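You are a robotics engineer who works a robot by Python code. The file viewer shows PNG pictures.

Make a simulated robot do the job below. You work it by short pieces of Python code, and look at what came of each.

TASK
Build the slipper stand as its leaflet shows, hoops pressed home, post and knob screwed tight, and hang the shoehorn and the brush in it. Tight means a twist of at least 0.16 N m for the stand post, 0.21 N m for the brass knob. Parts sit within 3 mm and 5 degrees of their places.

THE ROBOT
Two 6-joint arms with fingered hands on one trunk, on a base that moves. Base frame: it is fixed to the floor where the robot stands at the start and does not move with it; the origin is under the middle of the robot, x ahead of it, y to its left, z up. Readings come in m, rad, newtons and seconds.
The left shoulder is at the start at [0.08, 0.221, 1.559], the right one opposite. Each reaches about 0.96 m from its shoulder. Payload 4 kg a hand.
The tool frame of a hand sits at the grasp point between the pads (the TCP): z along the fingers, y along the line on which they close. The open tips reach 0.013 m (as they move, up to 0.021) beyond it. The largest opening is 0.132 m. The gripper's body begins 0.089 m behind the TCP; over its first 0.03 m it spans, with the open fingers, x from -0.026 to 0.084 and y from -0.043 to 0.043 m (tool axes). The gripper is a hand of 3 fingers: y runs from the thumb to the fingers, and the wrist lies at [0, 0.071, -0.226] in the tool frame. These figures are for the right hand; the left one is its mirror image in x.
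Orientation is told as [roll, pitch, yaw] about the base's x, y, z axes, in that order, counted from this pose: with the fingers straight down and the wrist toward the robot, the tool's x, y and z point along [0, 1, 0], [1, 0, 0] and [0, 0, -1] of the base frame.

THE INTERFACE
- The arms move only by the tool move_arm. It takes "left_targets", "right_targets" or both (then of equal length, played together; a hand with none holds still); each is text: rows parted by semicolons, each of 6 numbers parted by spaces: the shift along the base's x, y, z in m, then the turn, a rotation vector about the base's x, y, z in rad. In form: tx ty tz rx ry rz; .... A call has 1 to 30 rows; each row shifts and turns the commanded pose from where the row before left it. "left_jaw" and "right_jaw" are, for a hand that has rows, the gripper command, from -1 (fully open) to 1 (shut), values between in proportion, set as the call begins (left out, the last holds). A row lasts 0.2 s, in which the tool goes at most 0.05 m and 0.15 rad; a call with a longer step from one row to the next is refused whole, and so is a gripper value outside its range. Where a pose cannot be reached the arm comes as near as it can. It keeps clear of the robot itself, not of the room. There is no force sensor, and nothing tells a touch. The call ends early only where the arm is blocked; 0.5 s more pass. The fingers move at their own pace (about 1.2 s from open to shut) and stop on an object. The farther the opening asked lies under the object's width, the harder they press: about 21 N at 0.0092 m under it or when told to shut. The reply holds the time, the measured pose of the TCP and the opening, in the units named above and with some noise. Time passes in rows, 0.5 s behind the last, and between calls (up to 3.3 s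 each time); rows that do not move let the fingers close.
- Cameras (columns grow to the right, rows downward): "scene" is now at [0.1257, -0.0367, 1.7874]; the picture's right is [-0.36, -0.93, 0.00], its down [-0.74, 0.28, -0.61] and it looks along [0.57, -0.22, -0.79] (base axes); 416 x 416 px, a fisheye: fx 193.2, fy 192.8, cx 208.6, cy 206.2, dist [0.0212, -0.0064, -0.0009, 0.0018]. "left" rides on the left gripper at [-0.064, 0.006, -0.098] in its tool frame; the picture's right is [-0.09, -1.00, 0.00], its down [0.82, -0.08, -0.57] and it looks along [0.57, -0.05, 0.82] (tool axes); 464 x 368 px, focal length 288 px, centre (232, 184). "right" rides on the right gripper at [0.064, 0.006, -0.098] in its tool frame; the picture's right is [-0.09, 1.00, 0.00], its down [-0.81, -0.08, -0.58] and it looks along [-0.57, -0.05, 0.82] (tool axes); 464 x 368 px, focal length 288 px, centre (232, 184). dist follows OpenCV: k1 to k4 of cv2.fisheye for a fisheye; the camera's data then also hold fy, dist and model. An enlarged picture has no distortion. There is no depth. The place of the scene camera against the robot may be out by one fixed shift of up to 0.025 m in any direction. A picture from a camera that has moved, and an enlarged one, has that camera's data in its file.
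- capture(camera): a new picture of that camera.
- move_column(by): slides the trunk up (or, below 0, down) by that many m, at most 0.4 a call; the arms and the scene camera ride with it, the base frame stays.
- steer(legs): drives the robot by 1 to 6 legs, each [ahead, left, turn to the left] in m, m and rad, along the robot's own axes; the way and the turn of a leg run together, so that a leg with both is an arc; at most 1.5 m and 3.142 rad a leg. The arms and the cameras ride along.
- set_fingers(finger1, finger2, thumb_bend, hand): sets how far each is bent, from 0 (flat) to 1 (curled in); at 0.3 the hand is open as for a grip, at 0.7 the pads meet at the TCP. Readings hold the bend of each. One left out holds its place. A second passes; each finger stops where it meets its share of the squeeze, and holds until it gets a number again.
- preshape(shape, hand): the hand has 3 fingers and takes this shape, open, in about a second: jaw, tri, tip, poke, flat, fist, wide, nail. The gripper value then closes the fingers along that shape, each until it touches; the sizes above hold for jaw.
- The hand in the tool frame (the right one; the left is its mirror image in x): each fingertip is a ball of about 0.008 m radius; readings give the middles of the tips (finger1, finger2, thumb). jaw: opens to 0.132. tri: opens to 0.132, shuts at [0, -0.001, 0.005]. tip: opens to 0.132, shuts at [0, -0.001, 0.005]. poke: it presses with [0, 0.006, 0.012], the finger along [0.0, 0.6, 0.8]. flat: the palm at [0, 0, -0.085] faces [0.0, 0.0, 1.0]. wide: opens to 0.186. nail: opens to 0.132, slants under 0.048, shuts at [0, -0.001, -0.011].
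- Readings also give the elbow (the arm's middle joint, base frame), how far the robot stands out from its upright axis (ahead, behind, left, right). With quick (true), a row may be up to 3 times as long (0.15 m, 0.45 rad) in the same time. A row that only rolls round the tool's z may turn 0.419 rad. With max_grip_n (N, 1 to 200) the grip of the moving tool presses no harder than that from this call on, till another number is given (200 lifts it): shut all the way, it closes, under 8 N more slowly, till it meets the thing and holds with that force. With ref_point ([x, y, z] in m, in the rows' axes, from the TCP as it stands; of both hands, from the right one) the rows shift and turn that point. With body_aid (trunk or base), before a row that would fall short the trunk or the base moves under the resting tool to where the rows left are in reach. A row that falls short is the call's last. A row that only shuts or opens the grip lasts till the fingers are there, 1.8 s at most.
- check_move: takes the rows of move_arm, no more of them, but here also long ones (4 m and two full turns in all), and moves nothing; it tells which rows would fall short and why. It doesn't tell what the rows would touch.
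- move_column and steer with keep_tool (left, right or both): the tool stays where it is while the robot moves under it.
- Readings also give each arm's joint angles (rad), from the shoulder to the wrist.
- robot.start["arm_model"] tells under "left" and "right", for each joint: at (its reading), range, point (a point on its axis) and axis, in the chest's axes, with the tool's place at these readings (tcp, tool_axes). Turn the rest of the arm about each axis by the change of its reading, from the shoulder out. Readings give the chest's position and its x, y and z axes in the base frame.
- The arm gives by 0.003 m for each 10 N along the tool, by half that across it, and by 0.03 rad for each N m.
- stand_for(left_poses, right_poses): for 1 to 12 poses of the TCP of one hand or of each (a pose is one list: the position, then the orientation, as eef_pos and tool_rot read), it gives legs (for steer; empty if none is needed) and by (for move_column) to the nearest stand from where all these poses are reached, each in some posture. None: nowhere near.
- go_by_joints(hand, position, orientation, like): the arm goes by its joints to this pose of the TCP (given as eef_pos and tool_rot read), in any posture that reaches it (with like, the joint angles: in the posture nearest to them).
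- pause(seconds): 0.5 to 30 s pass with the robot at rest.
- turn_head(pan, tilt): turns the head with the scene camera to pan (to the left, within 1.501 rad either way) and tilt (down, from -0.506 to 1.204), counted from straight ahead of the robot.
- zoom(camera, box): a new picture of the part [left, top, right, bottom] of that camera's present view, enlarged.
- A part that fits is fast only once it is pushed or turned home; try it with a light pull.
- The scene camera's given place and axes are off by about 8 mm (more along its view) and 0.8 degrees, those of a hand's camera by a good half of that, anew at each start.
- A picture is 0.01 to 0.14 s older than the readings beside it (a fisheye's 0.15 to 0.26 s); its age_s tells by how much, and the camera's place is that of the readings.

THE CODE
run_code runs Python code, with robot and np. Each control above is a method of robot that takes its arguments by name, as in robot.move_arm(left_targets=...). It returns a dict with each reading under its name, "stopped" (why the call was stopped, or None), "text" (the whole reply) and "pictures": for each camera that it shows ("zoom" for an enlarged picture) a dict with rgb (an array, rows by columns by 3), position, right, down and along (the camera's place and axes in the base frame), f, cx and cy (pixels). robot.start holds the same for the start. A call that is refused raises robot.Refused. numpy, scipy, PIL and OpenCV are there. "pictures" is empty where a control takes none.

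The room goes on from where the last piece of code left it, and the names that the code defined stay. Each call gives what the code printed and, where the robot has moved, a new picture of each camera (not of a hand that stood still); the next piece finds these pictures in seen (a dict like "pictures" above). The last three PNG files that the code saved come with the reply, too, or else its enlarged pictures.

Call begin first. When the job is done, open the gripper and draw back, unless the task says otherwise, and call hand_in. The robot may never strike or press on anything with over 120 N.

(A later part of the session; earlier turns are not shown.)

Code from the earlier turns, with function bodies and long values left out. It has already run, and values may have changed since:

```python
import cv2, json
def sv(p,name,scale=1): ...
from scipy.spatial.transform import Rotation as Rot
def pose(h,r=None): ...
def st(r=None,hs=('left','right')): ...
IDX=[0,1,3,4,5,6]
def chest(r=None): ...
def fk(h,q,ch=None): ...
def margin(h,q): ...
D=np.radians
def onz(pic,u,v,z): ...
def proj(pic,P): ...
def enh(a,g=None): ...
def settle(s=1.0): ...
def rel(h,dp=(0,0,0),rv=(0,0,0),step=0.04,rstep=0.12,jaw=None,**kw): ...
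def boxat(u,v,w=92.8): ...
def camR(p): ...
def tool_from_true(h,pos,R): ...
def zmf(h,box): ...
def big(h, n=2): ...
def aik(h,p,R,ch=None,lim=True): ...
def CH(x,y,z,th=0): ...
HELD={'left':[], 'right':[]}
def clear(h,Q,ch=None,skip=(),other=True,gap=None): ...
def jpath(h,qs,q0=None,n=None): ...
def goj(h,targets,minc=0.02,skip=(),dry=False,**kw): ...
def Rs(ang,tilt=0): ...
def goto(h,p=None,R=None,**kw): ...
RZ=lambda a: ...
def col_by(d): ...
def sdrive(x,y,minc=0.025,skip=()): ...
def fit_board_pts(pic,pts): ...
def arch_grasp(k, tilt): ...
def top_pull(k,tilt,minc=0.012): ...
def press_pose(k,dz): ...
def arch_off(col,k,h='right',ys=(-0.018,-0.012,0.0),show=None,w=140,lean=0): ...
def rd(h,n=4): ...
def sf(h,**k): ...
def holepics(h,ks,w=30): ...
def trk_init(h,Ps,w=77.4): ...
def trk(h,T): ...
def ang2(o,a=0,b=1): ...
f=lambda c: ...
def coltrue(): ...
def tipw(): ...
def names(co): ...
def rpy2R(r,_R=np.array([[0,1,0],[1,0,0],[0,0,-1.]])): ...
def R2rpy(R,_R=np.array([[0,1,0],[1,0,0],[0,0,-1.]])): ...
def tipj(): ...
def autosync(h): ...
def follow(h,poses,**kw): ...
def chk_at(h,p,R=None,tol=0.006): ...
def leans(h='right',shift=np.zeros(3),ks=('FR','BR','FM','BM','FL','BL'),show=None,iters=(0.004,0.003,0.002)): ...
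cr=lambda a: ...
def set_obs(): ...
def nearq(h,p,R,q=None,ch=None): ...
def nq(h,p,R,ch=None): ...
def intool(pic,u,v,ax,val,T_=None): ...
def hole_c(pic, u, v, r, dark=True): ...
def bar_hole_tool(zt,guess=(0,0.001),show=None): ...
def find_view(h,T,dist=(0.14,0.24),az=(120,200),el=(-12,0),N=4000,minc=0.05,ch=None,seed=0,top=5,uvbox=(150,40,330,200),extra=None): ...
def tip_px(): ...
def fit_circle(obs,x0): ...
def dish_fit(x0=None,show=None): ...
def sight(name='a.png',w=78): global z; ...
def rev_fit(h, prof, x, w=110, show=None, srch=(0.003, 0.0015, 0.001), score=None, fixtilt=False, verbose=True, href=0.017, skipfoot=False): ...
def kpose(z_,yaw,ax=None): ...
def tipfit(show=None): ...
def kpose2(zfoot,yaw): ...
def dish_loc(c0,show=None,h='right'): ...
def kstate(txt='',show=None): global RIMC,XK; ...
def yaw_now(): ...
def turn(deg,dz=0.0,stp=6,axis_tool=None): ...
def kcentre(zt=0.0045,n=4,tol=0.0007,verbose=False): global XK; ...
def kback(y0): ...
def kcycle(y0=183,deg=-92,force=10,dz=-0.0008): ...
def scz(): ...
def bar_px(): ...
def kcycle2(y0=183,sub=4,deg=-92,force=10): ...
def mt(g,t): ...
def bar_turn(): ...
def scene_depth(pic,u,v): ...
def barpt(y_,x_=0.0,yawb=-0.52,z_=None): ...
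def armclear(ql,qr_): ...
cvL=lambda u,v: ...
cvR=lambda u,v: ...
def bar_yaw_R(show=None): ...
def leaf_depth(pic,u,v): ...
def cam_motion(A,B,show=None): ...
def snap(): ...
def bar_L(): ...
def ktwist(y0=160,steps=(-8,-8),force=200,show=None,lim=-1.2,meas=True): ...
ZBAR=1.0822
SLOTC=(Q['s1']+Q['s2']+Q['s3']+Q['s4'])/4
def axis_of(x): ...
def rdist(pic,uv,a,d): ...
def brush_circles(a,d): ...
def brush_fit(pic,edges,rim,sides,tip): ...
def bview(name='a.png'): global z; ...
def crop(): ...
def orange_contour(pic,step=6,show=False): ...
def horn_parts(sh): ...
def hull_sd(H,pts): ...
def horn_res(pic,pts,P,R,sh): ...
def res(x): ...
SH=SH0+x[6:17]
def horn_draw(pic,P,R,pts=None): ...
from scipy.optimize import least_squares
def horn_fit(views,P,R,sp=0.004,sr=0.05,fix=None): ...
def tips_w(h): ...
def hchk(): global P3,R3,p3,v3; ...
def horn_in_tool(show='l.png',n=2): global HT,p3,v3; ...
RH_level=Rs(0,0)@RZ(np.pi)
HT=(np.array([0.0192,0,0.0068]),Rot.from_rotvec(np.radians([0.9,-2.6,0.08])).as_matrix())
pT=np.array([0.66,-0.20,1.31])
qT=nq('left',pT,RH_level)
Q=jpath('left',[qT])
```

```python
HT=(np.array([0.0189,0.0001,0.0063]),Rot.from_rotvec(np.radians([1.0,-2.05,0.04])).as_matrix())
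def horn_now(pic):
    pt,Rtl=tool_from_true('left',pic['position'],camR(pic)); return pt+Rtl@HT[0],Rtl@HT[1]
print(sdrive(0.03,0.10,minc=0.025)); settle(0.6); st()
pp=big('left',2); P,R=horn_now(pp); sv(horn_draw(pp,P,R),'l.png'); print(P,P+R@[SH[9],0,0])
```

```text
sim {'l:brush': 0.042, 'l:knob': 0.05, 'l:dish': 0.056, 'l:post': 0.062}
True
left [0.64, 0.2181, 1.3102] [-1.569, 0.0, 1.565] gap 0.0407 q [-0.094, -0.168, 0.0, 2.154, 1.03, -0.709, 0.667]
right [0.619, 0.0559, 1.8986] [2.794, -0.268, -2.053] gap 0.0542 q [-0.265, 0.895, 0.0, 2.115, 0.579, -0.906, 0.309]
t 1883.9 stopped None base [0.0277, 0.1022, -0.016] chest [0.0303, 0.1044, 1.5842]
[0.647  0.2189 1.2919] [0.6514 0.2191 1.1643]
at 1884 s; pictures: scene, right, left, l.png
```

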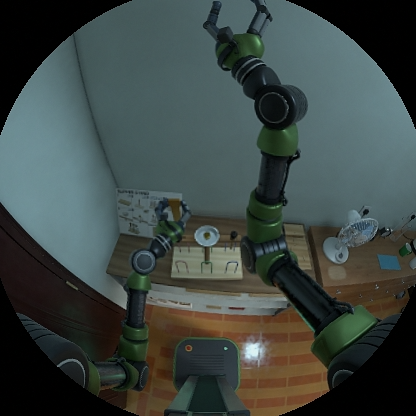

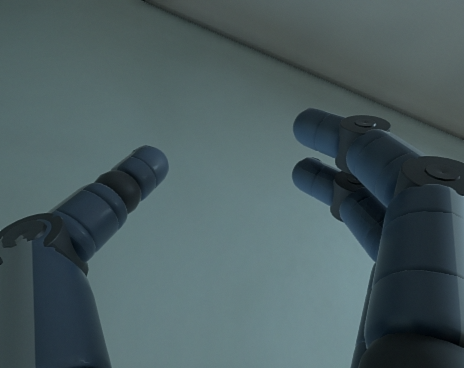

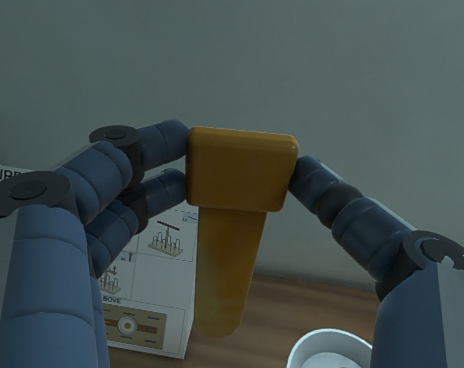

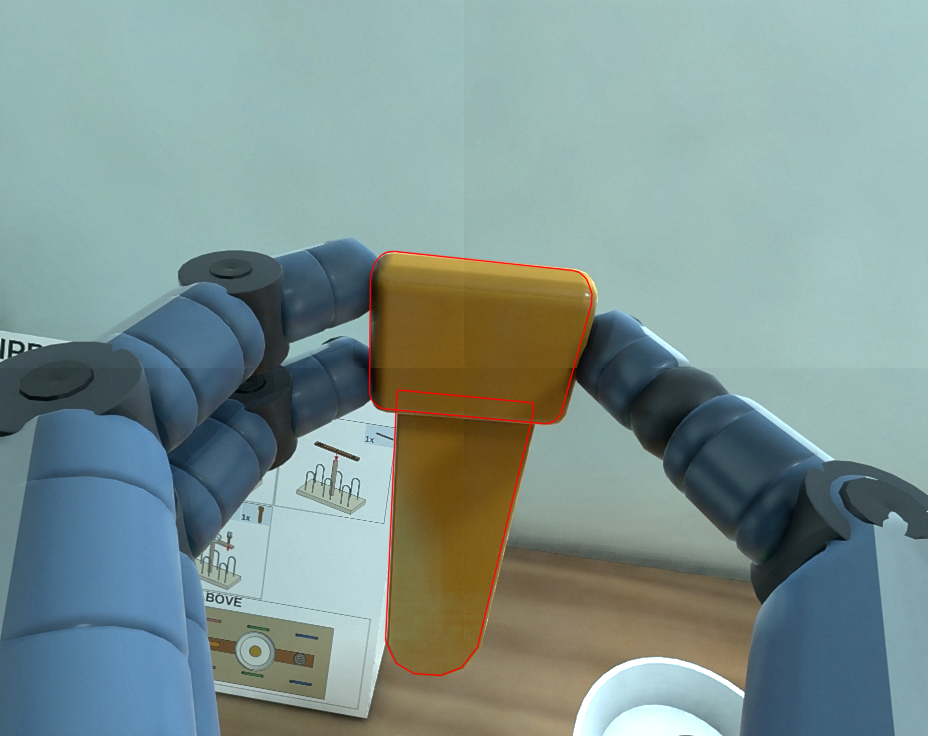

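```python
RHD=RZ(D(-0.1))@np.array([[0,0,1.],[0,1,0],[-1,0,0]])
Rtool=RHD@HT[1].T
ptool=np.array([SLOTC[0],SLOTC[1],1.29])-Rtool@HT[0]; print(ptool)
goto('left',ptool,Rtool,step=0.01); settle(0.6); st(hs=('left',))
pm,Rm=pose('left'); tip=pm+Rm@(HT[0]+HT[1]@[SH[9],0,0]); print('tip',tip)
col_by(ZBAR+0.025-tip[2]); st(hs=('left',))
pp=big('left',2); P,R=horn_now(pp); print(P,P+R@[SH[9],0,0])
def slot_outline(c=None,yaw=-0.1,L=0.038,W=0.0096):
    c=np.array([SLOTC[0],SLOTC[1],ZBAR]) if c is None else c
    return c+np.array([[sx*W/2,sy*L/2,0] for sx,sy in((-1,-1),(1,-1),(1,1),(-1,1))])@RZ(D(yaw)).T
def poly(im,uv,col=(0,255,0),closed=True):
    im=np.ascontiguousarray(im).copy(); cv2.polylines(im,[np.round((np.array(uv)-0.5)*16).astype(np.int32)],closed,col,1,cv2.LINE_AA,4); return im
sv(poly(horn_draw(pp,P,R),proj(pp,slot_outline())),'l.png')
```

```text
[0.6342 0.2198 1.3091]
left [0.6348, 0.2194, 1.31] [-1.538, -0.002, 1.586] gap 0.0407 q [-0.108, -0.18, 0.0, 2.187, 0.948, -0.712, 0.763]
t 1885.1 stopped None base [0.0277, 0.1022, -0.016] chest [0.0305, 0.1042, 1.5842]
tip [0.6409 0.2199 1.1633]
left [0.6354, 0.2193, 1.2531] [-1.538, -0.002, 1.586] gap 0.0404 q [-0.108, -0.178, 0.0, 2.183, 0.949, -0.71, 0.761]
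t 1887.0 stopped None base [0.0277, 0.1022, -0.016] chest [0.0309, 0.1042, 1.528]
[0.6416 0.22   1.2344] [0.6419 0.2203 1.1067]
at 1887 s; pictures: scene, right, left, l.png
```

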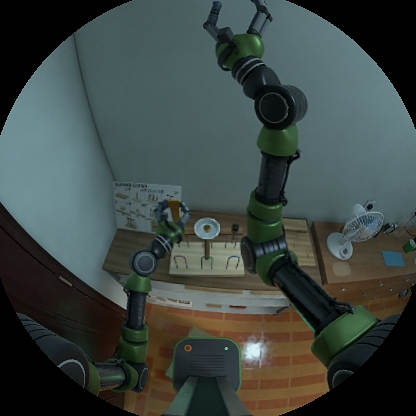

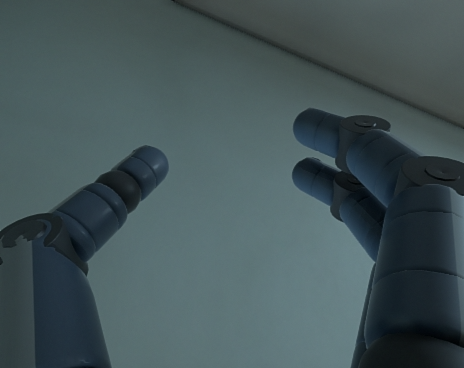

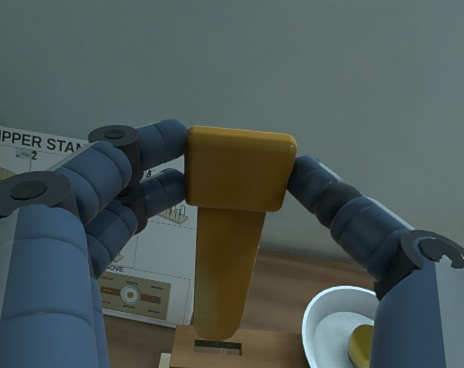

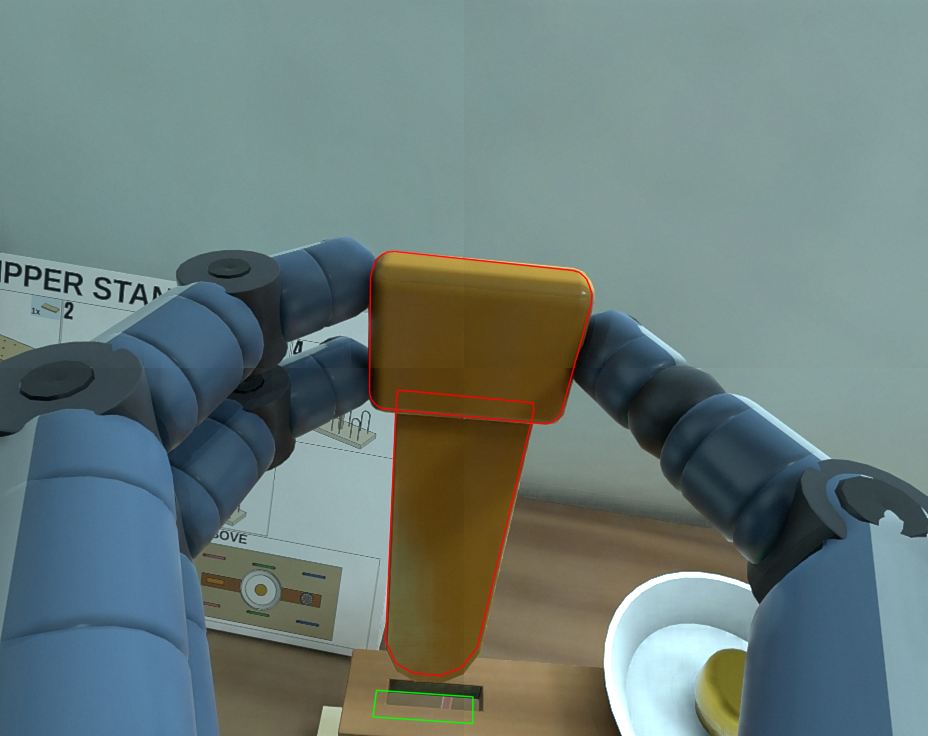

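```python
z=zmf('left',[170,294,263,368]); sv(poly(horn_draw(z,P,R),proj(z,slot_outline())),'z1.png',2); sv(enh(z['rgb']),'z2.png',2); print(z['rgb'].shape,z['f'])
```

```text
(368, 464, 3) 1429.7
at 1887 s; pictures: z1.png, z2.png
```

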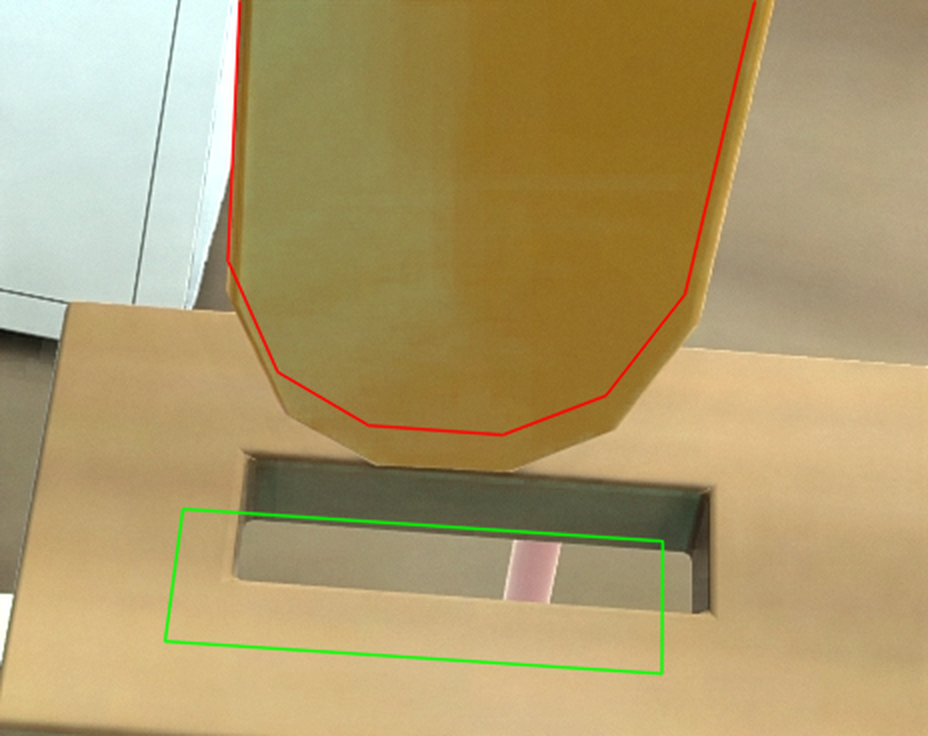

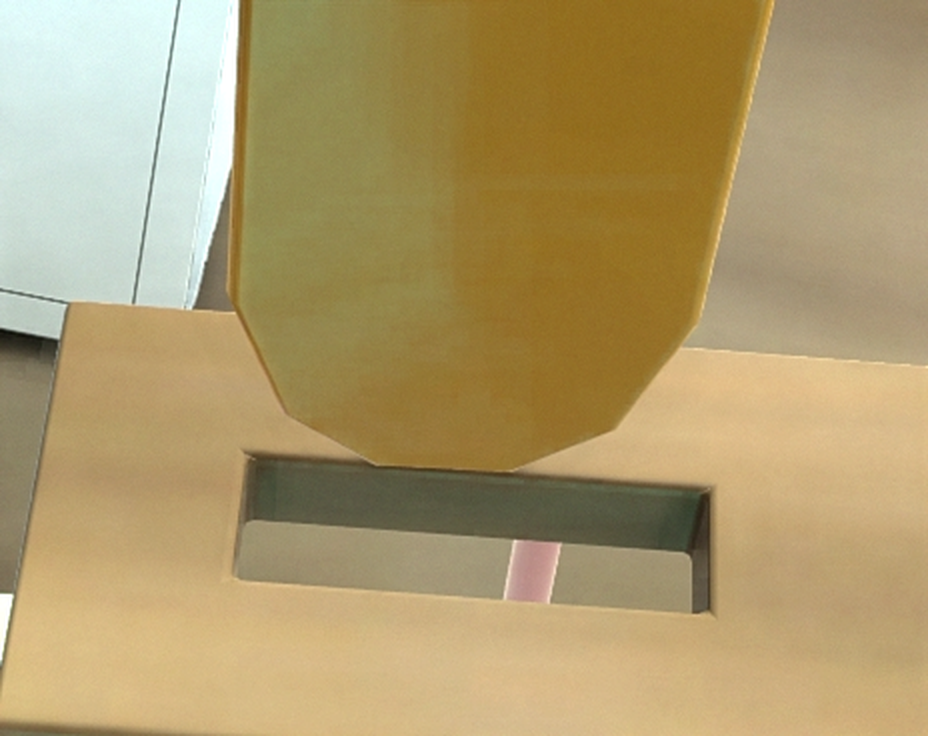

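```python
from scipy.ndimage import map_coordinates, gaussian_filter
sc=np.array([onz(z,u/2,v/2,ZBAR) for u,v in((246,455),(712,488),(712,614),(234,580))]); print(np.round(sc,4),sc.mean(0))
print('bar far edge',[np.round(onz(z,u/2,v/2,ZBAR),4) for u,v in((70,302),(925,366))],'near',np.round(onz(z,2/2,722/2,ZBAR),4))
# tip vertices on the near face
def horn_edges(pic,P,R,rng=8,step=7):
    a=np.stack([gaussian_filter(pic['rgb'][...,c].astype(float),0.8) for c in range(3)],-1); a=np.log(a+12)
    hd,bl=horn_parts(SH); Hs=[cv2.convexHull(proj(pic,P+x@R.T).astype(np.float32))[:,0].astype(float) for x in(hd,bl)]
    out=[]
    for k,H in enumerate(Hs):
        c=H.mean(0); Hc=np.vstack([H,H[:1]]); L=np.r_[0,np.cumsum(np.linalg.norm(np.diff(Hc,axis=0),axis=1))]
        for s_ in np.arange(0,L[-1],step):
            f=lambda s:np.array([np.interp(s%L[-1],L,Hc[:,i]) for i in(0,1)])
            p_=f(s_); t=f(s_+2)-f(s_-2); n=np.array([t[1],-t[0]]); n/=np.linalg.norm(n); n*=np.sign(n@(p_-c))
            if hull_sd(Hs[1-k],p_[None])[0]<3: continue
            ts=np.arange(-rng,rng+0.01,0.5); q=p_+ts[:,None]*n
            if q.min()<2 or q[:,0].max()>a.shape[1]-2 or q[:,1].max()>a.shape[0]-2: continue
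            pr=np.stack([map_coordinates(a[...,c_],[q[:,1]-0.5,q[:,0]-0.5],order=1) for c_ in range(3)],-1)
            ch_=np.stack([pr[:,0]-pr[:,2],1.5*(pr[:,0]-pr[:,1]),0.5*pr.mean(1)],-1)
            g=np.linalg.norm(ch_[3:]-ch_[:-3],axis=1); i=np.argmax(g)
            if g[i]>0.07 and 0<i<len(g)-1: out.append(p_+n*(ts[i]+0.75))
    return np.array(out)
def horn_fit2(pics,P,R,rngs=(9,5,3),sp=0.002,sr=0.03):
    P0,R0_=P,R
    for rg in rngs:
        views=[(pc,horn_edges(pc,P,R,rg*pc['f']/575,7)) for pc in pics]
        def f(x):
            P_=P0+x[:3]; R_=Rot.from_rotvec(x[3:]).as_matrix()@R0_
            return np.concatenate([(horn_res(pc,pts,P_,R_,SH)-0.5)*(575/pc['f']) for pc,pts in views]+[x[:3]/sp,x[3:]/sr])
        s=least_squares(f,np.zeros(6),loss='cauchy',f_scale=1.0,x_scale=[1e-3]*3+[1e-2]*3)
        P,R=P0+s.x[:3],Rot.from_rotvec(s.x[3:]).as_matrix()@R0_
    return P,R,views,np.median(np.abs(s.fun))
Pn,Rn,views,e=horn_fit2([pp],P,R)
print(Pn,Pn+Rn@[SH[9],0,0],np.round(np.degrees(Rot.from_matrix(Rn@RHD.T).as_rotvec()),2),e)
sv(horn_draw(pp,Pn,Rn,views[0][1]),'l.png'); sv(horn_draw(z,Pn,Rn),'z1.png',2)
```

```text
[[0.649  0.2346 1.0822]
 [0.6489 0.197  1.0822]
 [0.6394 0.1971 1.0822]
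 [0.6397 0.2344 1.0822]] [0.6443 0.2158 1.0822]
bar far edge [array([0.6603, 0.2505, 1.0822]), array([0.6598, 0.1789, 1.0822])] near [0.6289 0.2502 1.0822]
[0.6403 0.2198 1.235 ] [0.639  0.2198 1.1073] [0.02 0.57 1.11] 0.2449441306805089
at 1887 s; pictures: l.png, z1.png
```

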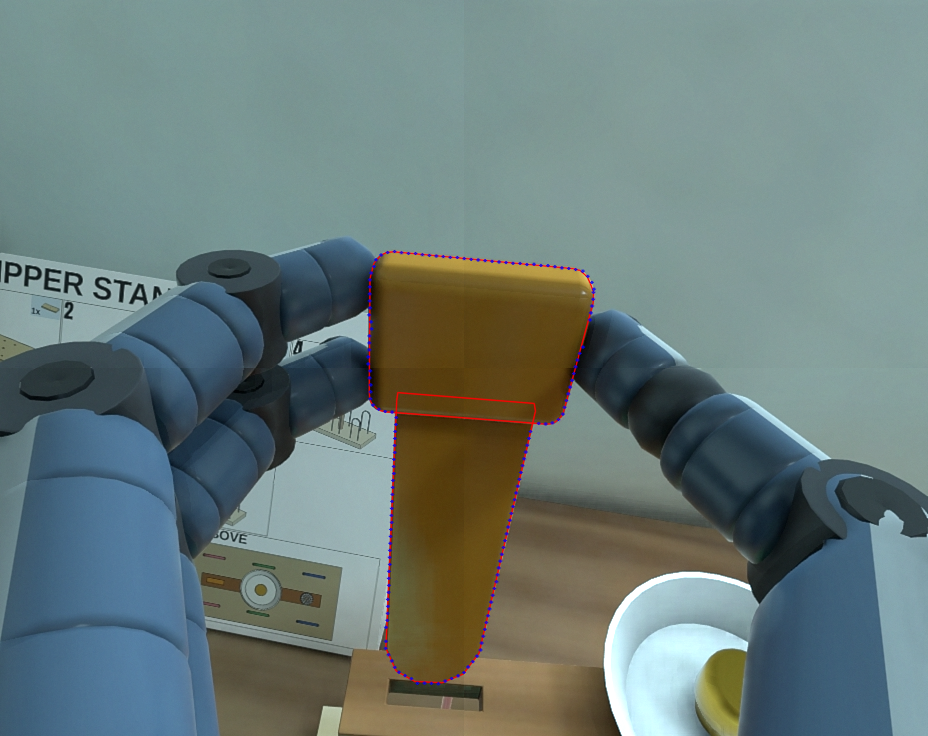

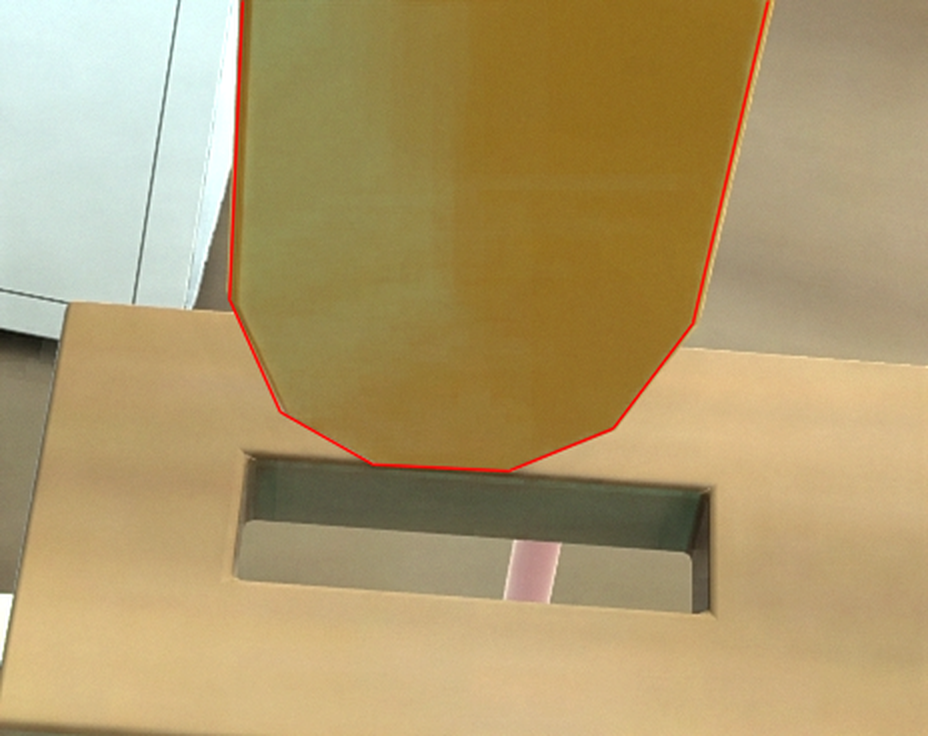

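```python
pt,Rtl=tool_from_true('left',pp['position'],camR(pp)); HT=(Rtl.T@(Pn-pt),Rtl.T@Rn)
rel('left',[0.0055,-0.004,0],[0,-D(0.5),-D(1.0)]); settle(0.6)
col_by(-0.015); st(hs=('left',))
def same(z,pp):
    z=dict(z)
    for k in('position','right','down','along'): z[k]=pp[k]
    return z
def look_horn(box=None,c=None):
    global pp,z,Pn,Rn,HT
    pp=big('left',2); P,R=horn_now(pp)
    Pn,Rn,views,e=horn_fit2([pp],P,R)
    pt,Rtl=tool_from_true('left',pp['position'],camR(pp)); HT=(Rtl.T@(Pn-pt),Rtl.T@Rn)
    print('shoulder',Pn,'tip',Pn+Rn@[SH[9],0,0],'rot',np.round(np.degrees(Rot.from_matrix(Rn@RHD.T).as_rotvec()),2),'e',round(e,2),'inTool',np.round(HT[0]*1000,1))
    c=np.array([0.645,0.216,ZBAR]) if c is None else c
    u,v=proj(pp,c)/2; z=same(zmf('left',box or boxat(u,v,110)),pp)
    sv(horn_draw(pp,Pn,Rn),'l.png'); sv(horn_draw(z,Pn,Rn),'z1.png',2)
zA=same(z,pp)
look_horn()
```

```text
left [0.6403, 0.2169, 1.2389] [-1.545, 0.002, 1.569] gap 0.0404 q [-0.103, -0.164, 0.0, 2.161, 0.986, -0.717, 0.723]
t 1889.5 stopped None base [0.0277, 0.1022, -0.016] chest [0.0309, 0.1041, 1.5156]
shoulder [0.6453 0.2152 1.2194] tip [0.6448 0.2151 1.0918] rot [-0.04  0.2   0.17] e 0.25 inTool [18.2 -0.   4.9]
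at 1890 s; pictures: scene, right, left, l.png, z1.png
```

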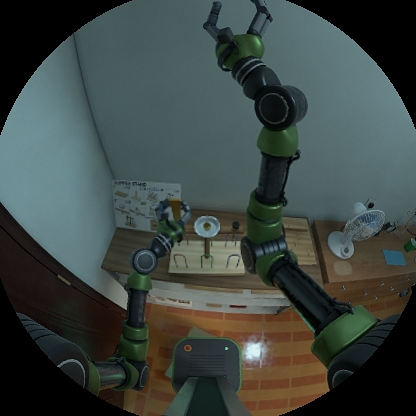

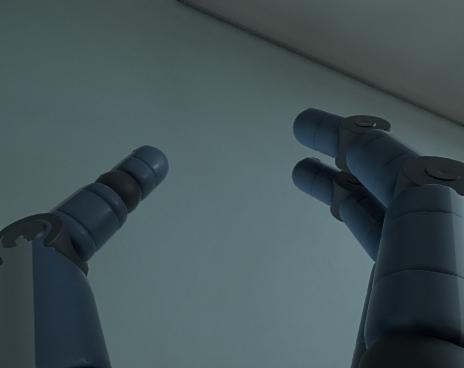

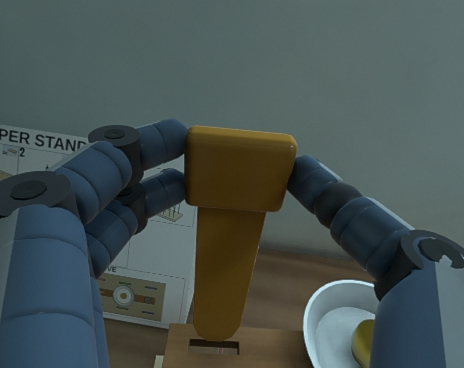

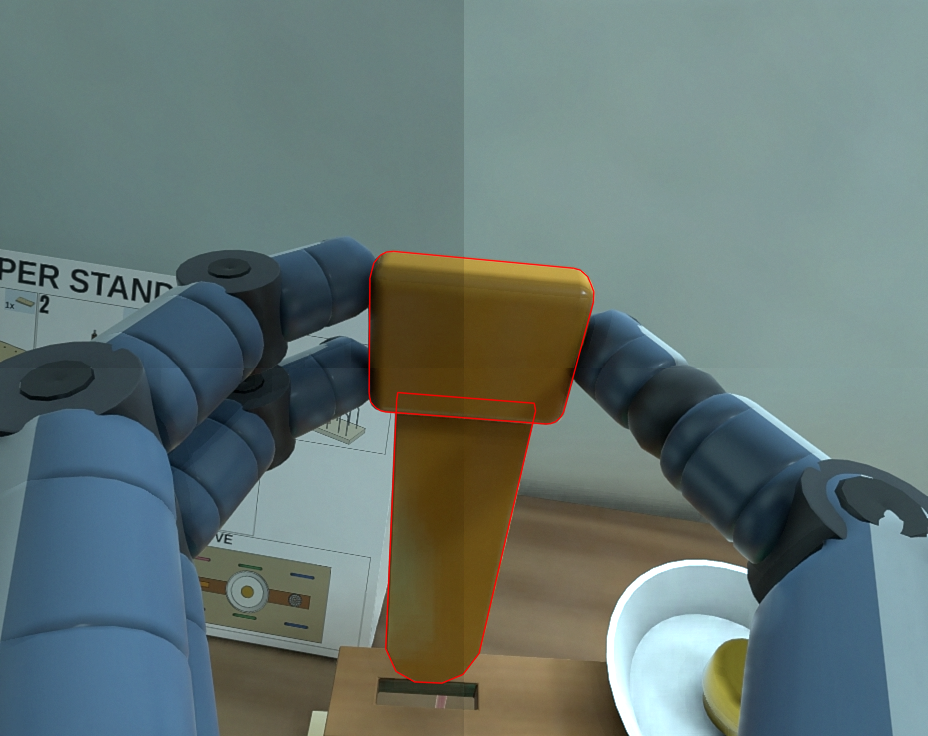

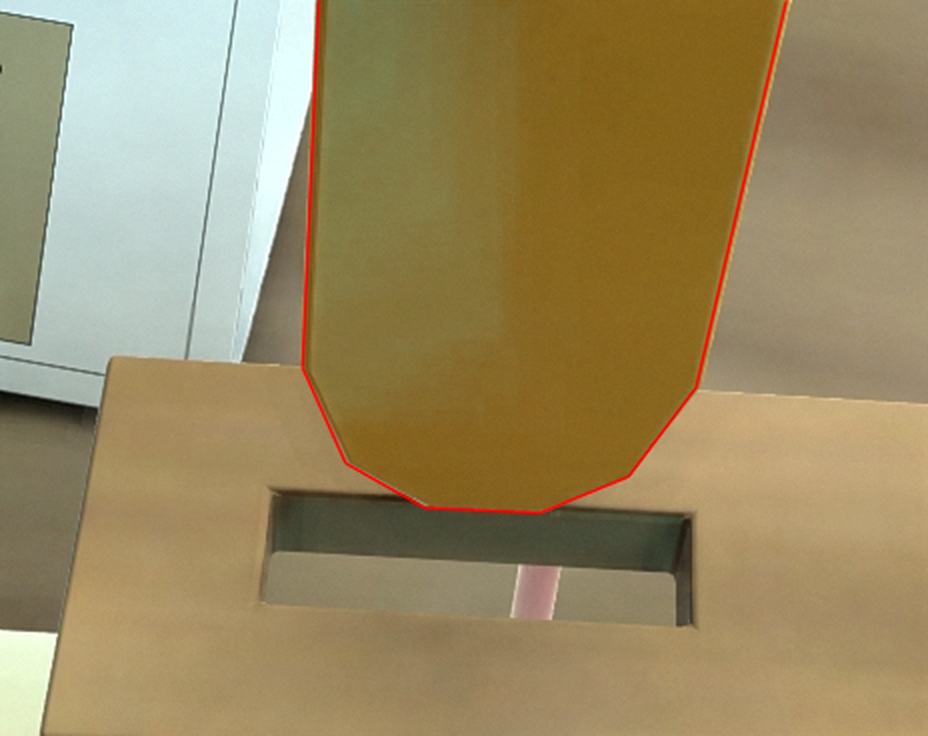

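```python
for zz in (ZBAR,ZBAR-0.003):
    sc=np.array([onz(z,u/2,v/2,zz) for u,v in((272,490),(694,514),(694,627),(261,602))]); print(zz,np.round(sc.mean(0),4),'L',np.linalg.norm(sc[0]-sc[1]),np.linalg.norm(sc[2]-sc[3]),'W',np.linalg.norm(sc[0]-sc[3]),np.linalg.norm(sc[1]-sc[2]))
    a_,b_=[onz(z,u/2,v/2,zz) for u,v in((112,356),(925,406))]; print('far edge',a_,b_,np.degrees(np.arctan2(-(a_-b_)[0],(a_-b_)[1])))
print(Pn+Rn@[SH[9],0,0])
```

```text
1.0822 [0.644  0.2146 1.0822] L 0.037477940680056686 0.03711903411412685 W 0.009263110175218924 0.009381474314902341
far edge [0.66   0.2492 1.0822] [0.6592 0.1739 1.0822] -0.586731018116129
1.0792000000000002 [0.6453 0.2145 1.0792] L 0.03798397634046274 0.037620223736628544 W 0.009388182790999636 0.009508145110158893
far edge [0.6615 0.2495 1.0792] [0.6607 0.1732 1.0792] -0.586731018116015
[0.6448 0.2151 1.0918]
at 1890 s; pictures: none, as the robot has not moved
```

```python
col_by(-0.018); st(hs=('left',)); look_horn()
```

```text
left [0.6402, 0.216, 1.219] [-1.545, 0.002, 1.569] gap 0.0402 q [-0.105, -0.166, 0.0, 2.162, 0.986, -0.716, 0.723]
t 1891.2 stopped None base [0.0277, 0.1022, -0.016] chest [0.0317, 0.1044, 1.4967]
shoulder [0.6438 0.2174 1.2029] tip [0.6452 0.2176 1.0753] rot [ 0.06 -0.59 -0.48] e 0.26 inTool [18.1  0.3  5.1]
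at 1891 s; pictures: scene, right, left, l.png, z1.png
```

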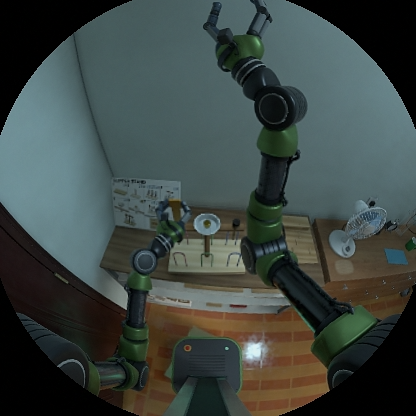

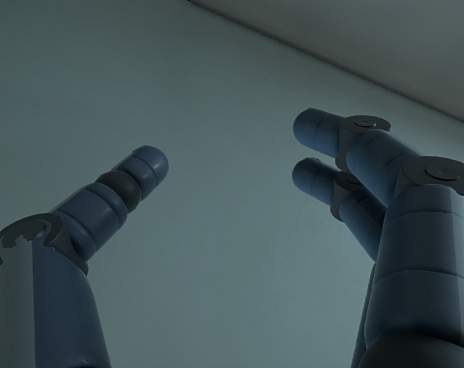

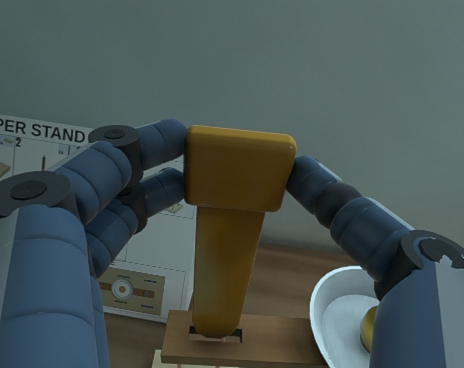

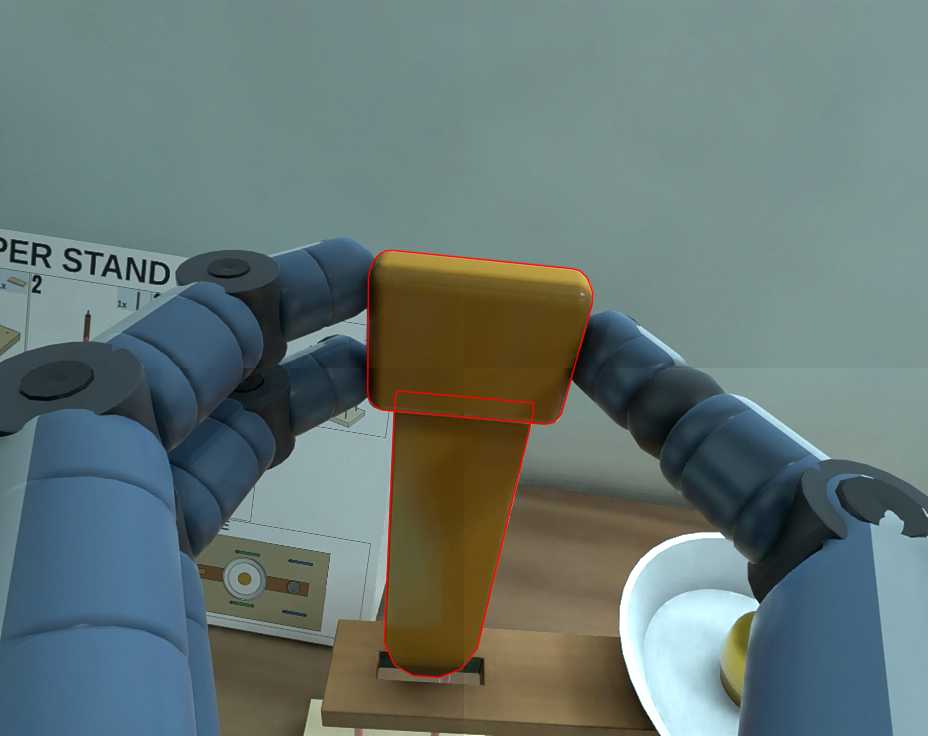

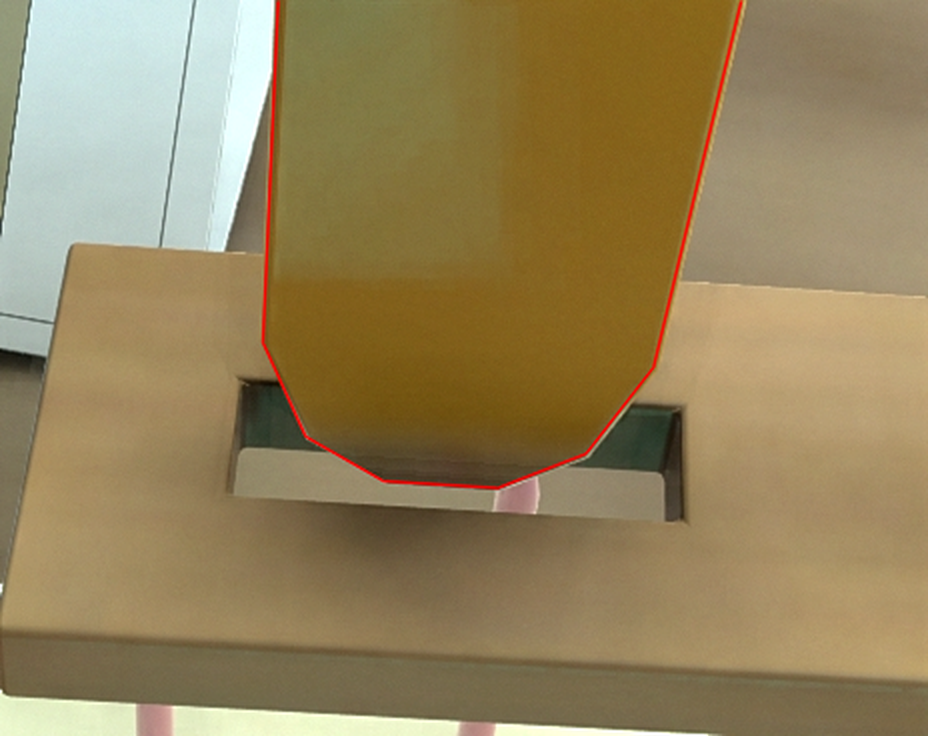

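```python
col_by(-0.012); look_horn(); col_by(-0.025); st(hs=('left',)); look_horn()
```

```text
shoulder [0.6446 0.2176 1.1918] tip [0.6468 0.2177 1.0642] rot [ 0.03 -0.96 -0.43] e 0.26 inTool [18.1  0.4  5.2]
left [0.6399, 0.2167, 1.1825] [-1.545, 0.002, 1.569] gap 0.0402 q [-0.105, -0.164, 0.0, 2.162, 0.983, -0.717, 0.726]
t 1893.9 stopped None base [0.0277, 0.1022, -0.016] chest [0.0312, 0.1043, 1.4591]
shoulder [0.6452 0.2172 1.1659] tip [0.6448 0.2175 1.0383] rot [0.13 0.17 0.04] e 0.33 inTool [18.5  0.4  5.4]
at 1894 s; pictures: scene, right, left, l.png, z1.png
```

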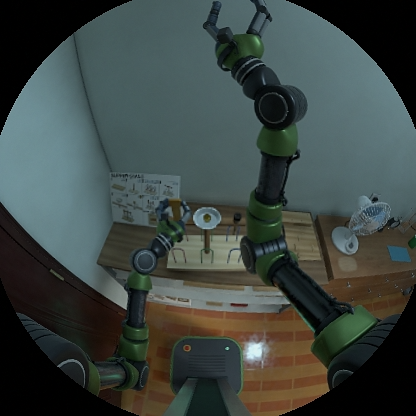

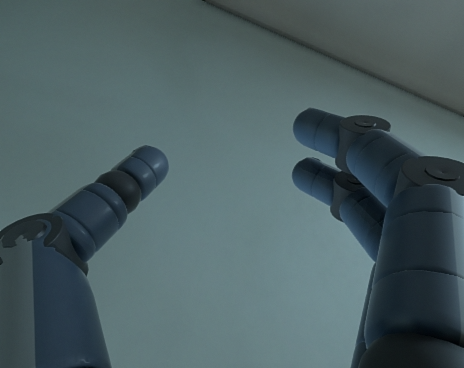

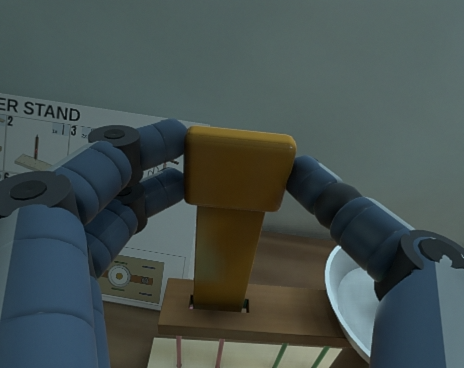

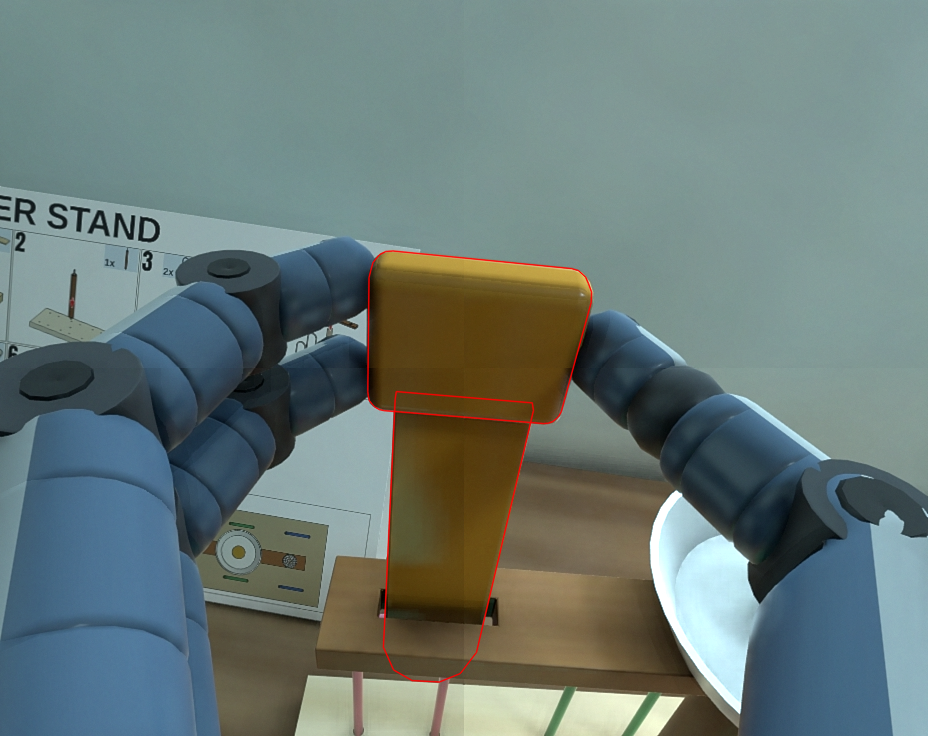

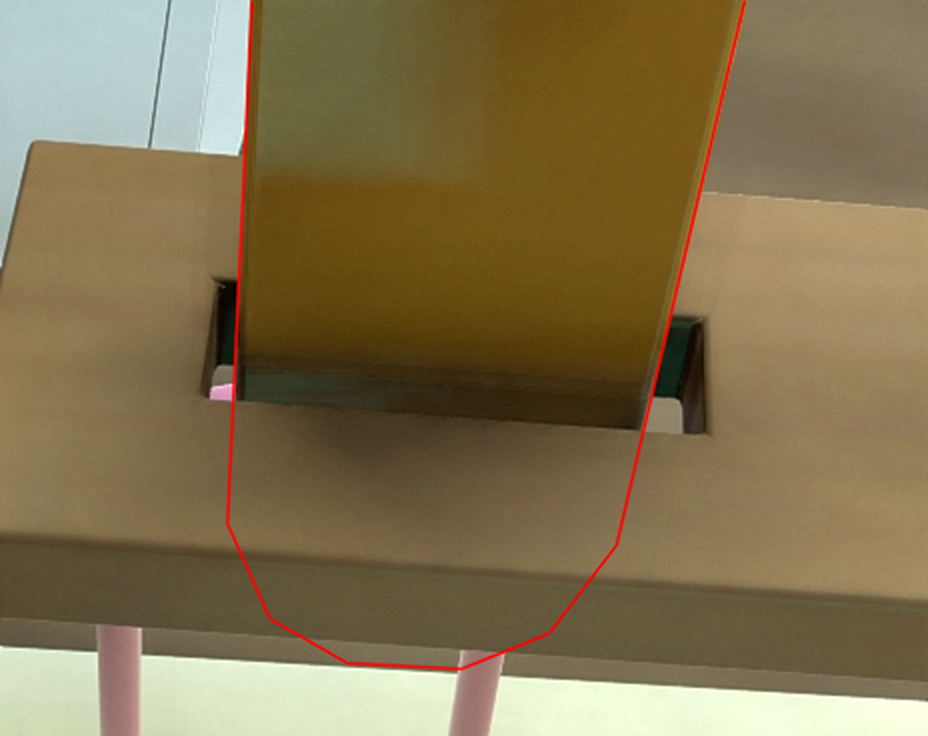

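```python
col_by(-0.05); st(hs=('left',)); look_horn()
```

```text
left [0.6396, 0.2167, 1.134] [-1.545, 0.002, 1.569] gap 0.0402 q [-0.105, -0.164, 0.0, 2.164, 0.983, -0.719, 0.728]
t 1895.8 stopped None base [0.0277, 0.1022, -0.016] chest [0.0304, 0.1049, 1.409]
shoulder [0.6454 0.2169 1.1158] tip [0.6486 0.217  0.9882] rot [ 0.07 -1.43 -0.53] e 0.28 inTool [18.1  0.4  5.4]
at 1896 s; pictures: scene, right, left, l.png, z1.png
```

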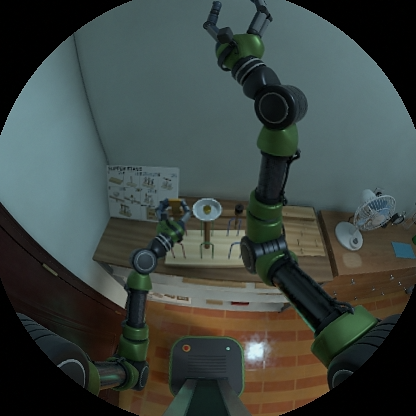

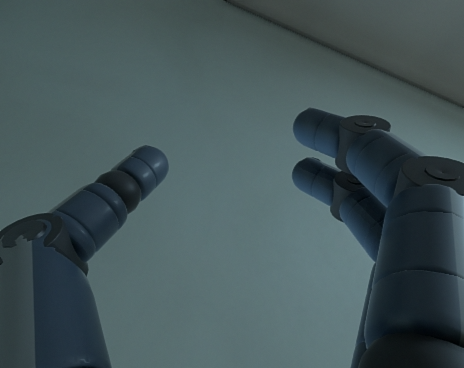

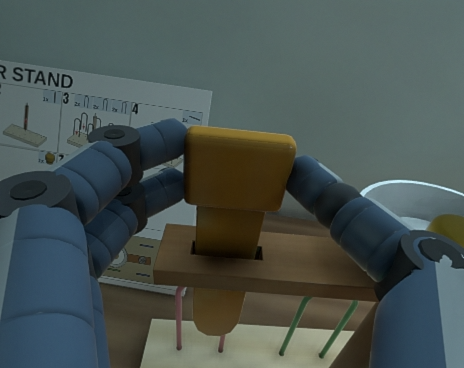

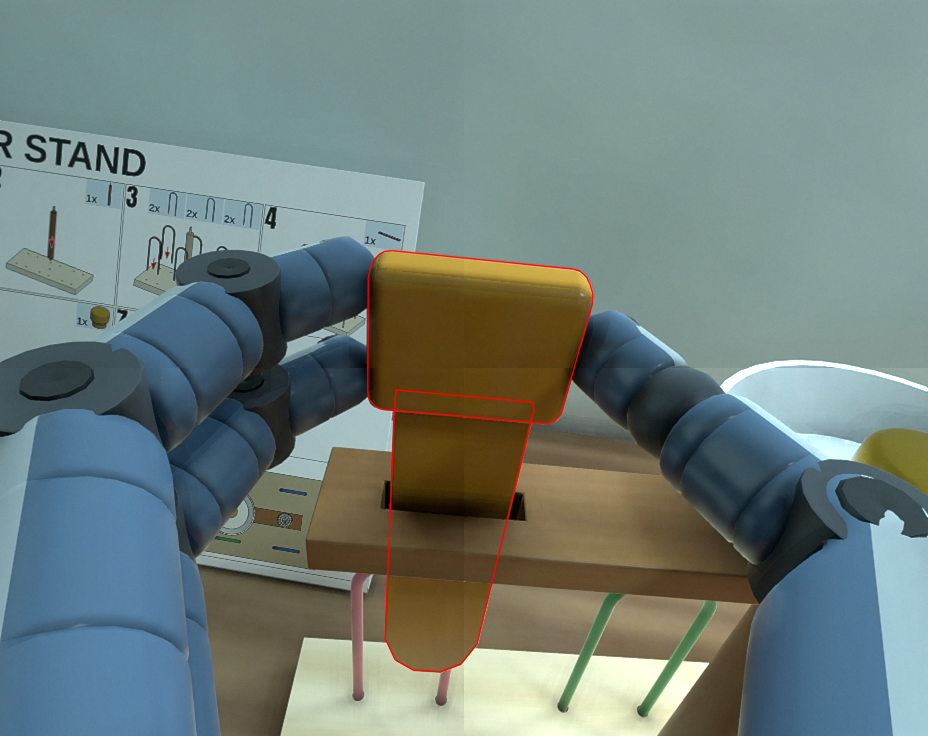

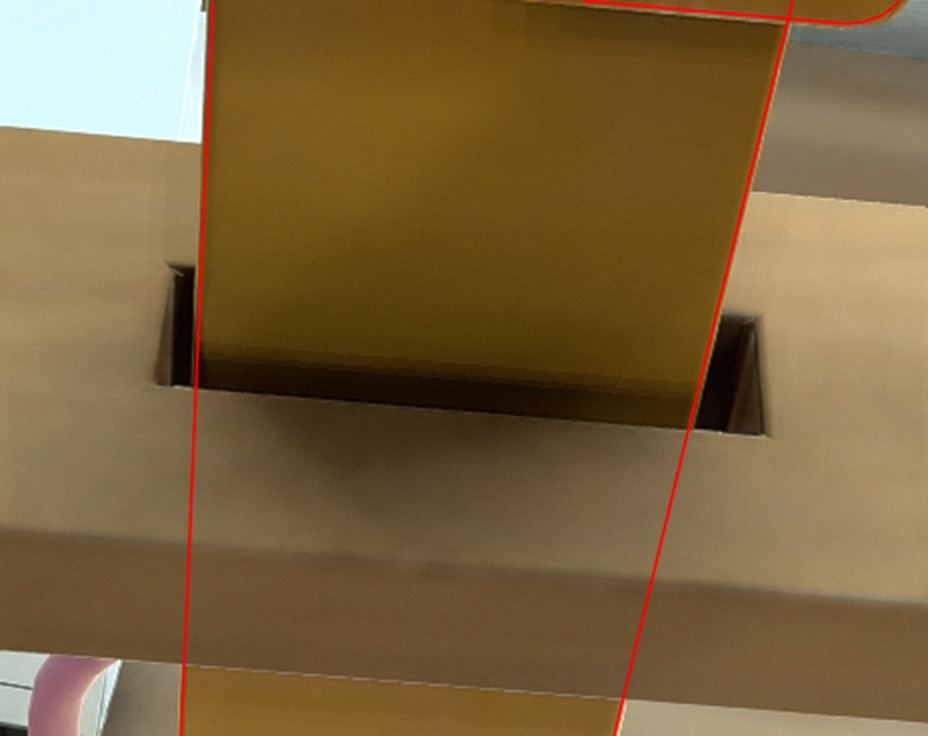

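```python
for zz in (ZBAR+0.002,ZBAR,ZBAR-0.002):
    sc=np.array([onz(z,u/2,v/2,zz) for u,v in((170,265),(758,316),(767,436),(155,385))]); print(round(zz,4),np.round(sc.mean(0),4),'L %.4f %.4f W %.4f %.4f'%(np.linalg.norm(sc[0]-sc[1]),np.linalg.norm(sc[2]-sc[3]),np.linalg.norm(sc[0]-sc[3]),np.linalg.norm(sc[1]-sc[2])))
    a_,b_=[onz(z,u/2,v/2,zz) for u,v in((0,126),(928,208))]; c_,d_=[onz(z,u/2,v/2,zz-0.011) for u,v in((0,651),(928,724))]; print('  far',a_[0].round(4),b_[0].round(4),'near',c_[0].round(4),d_[0].round(4))
    print('  blade at that height',np.round(Pn+Rn[:,0]*(Pn[2]-zz),4))
```

```text
1.0842 [0.6449 0.2162 1.0842] L 0.0373 0.0369 W 0.0095 0.0094
  far 0.6611 0.6598 near 0.6293 0.6282
  blade at that height [0.6462 0.2169 1.0842]
1.0822 [0.6466 0.216  1.0822] L 0.0380 0.0376 W 0.0097 0.0096
  far 0.6631 0.6618 near 0.6306 0.6295
  blade at that height [0.6463 0.2169 1.0822]
1.0802 [0.6483 0.2159 1.0802] L 0.0386 0.0382 W 0.0098 0.0098
  far 0.665 0.6637 near 0.6319 0.6308
  blade at that height [0.6463 0.2169 1.0802]
at 1896 s; pictures: none, as the robot has not moved
```

```python
rel('left',[0,-0.0009,0]); settle(0.5)
col_by(-0.024); st(hs=('left',)); look_horn()
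z2=same(zmf('left',[120,150,310,300]),pp); sv(enh(z2['rgb']),'z2.png',2)
```

```text
left [0.6395, 0.2153, 1.1086] [-1.545, 0.002, 1.569] gap 0.0402 q [-0.106, -0.166, 0.0, 2.159, 0.986, -0.714, 0.723]
t 1898.2 stopped None base [0.0277, 0.1022, -0.016] chest [0.0311, 0.1046, 1.3862]
shoulder [0.6446 0.2155 1.0919] tip [0.6479 0.2155 0.9643] rot [ 0.03 -1.48 -0.62] e 0.24 inTool [18.   0.4  5.2]
at 1898 s; pictures: scene, right, left, l.png, z1.png, z2.png
```

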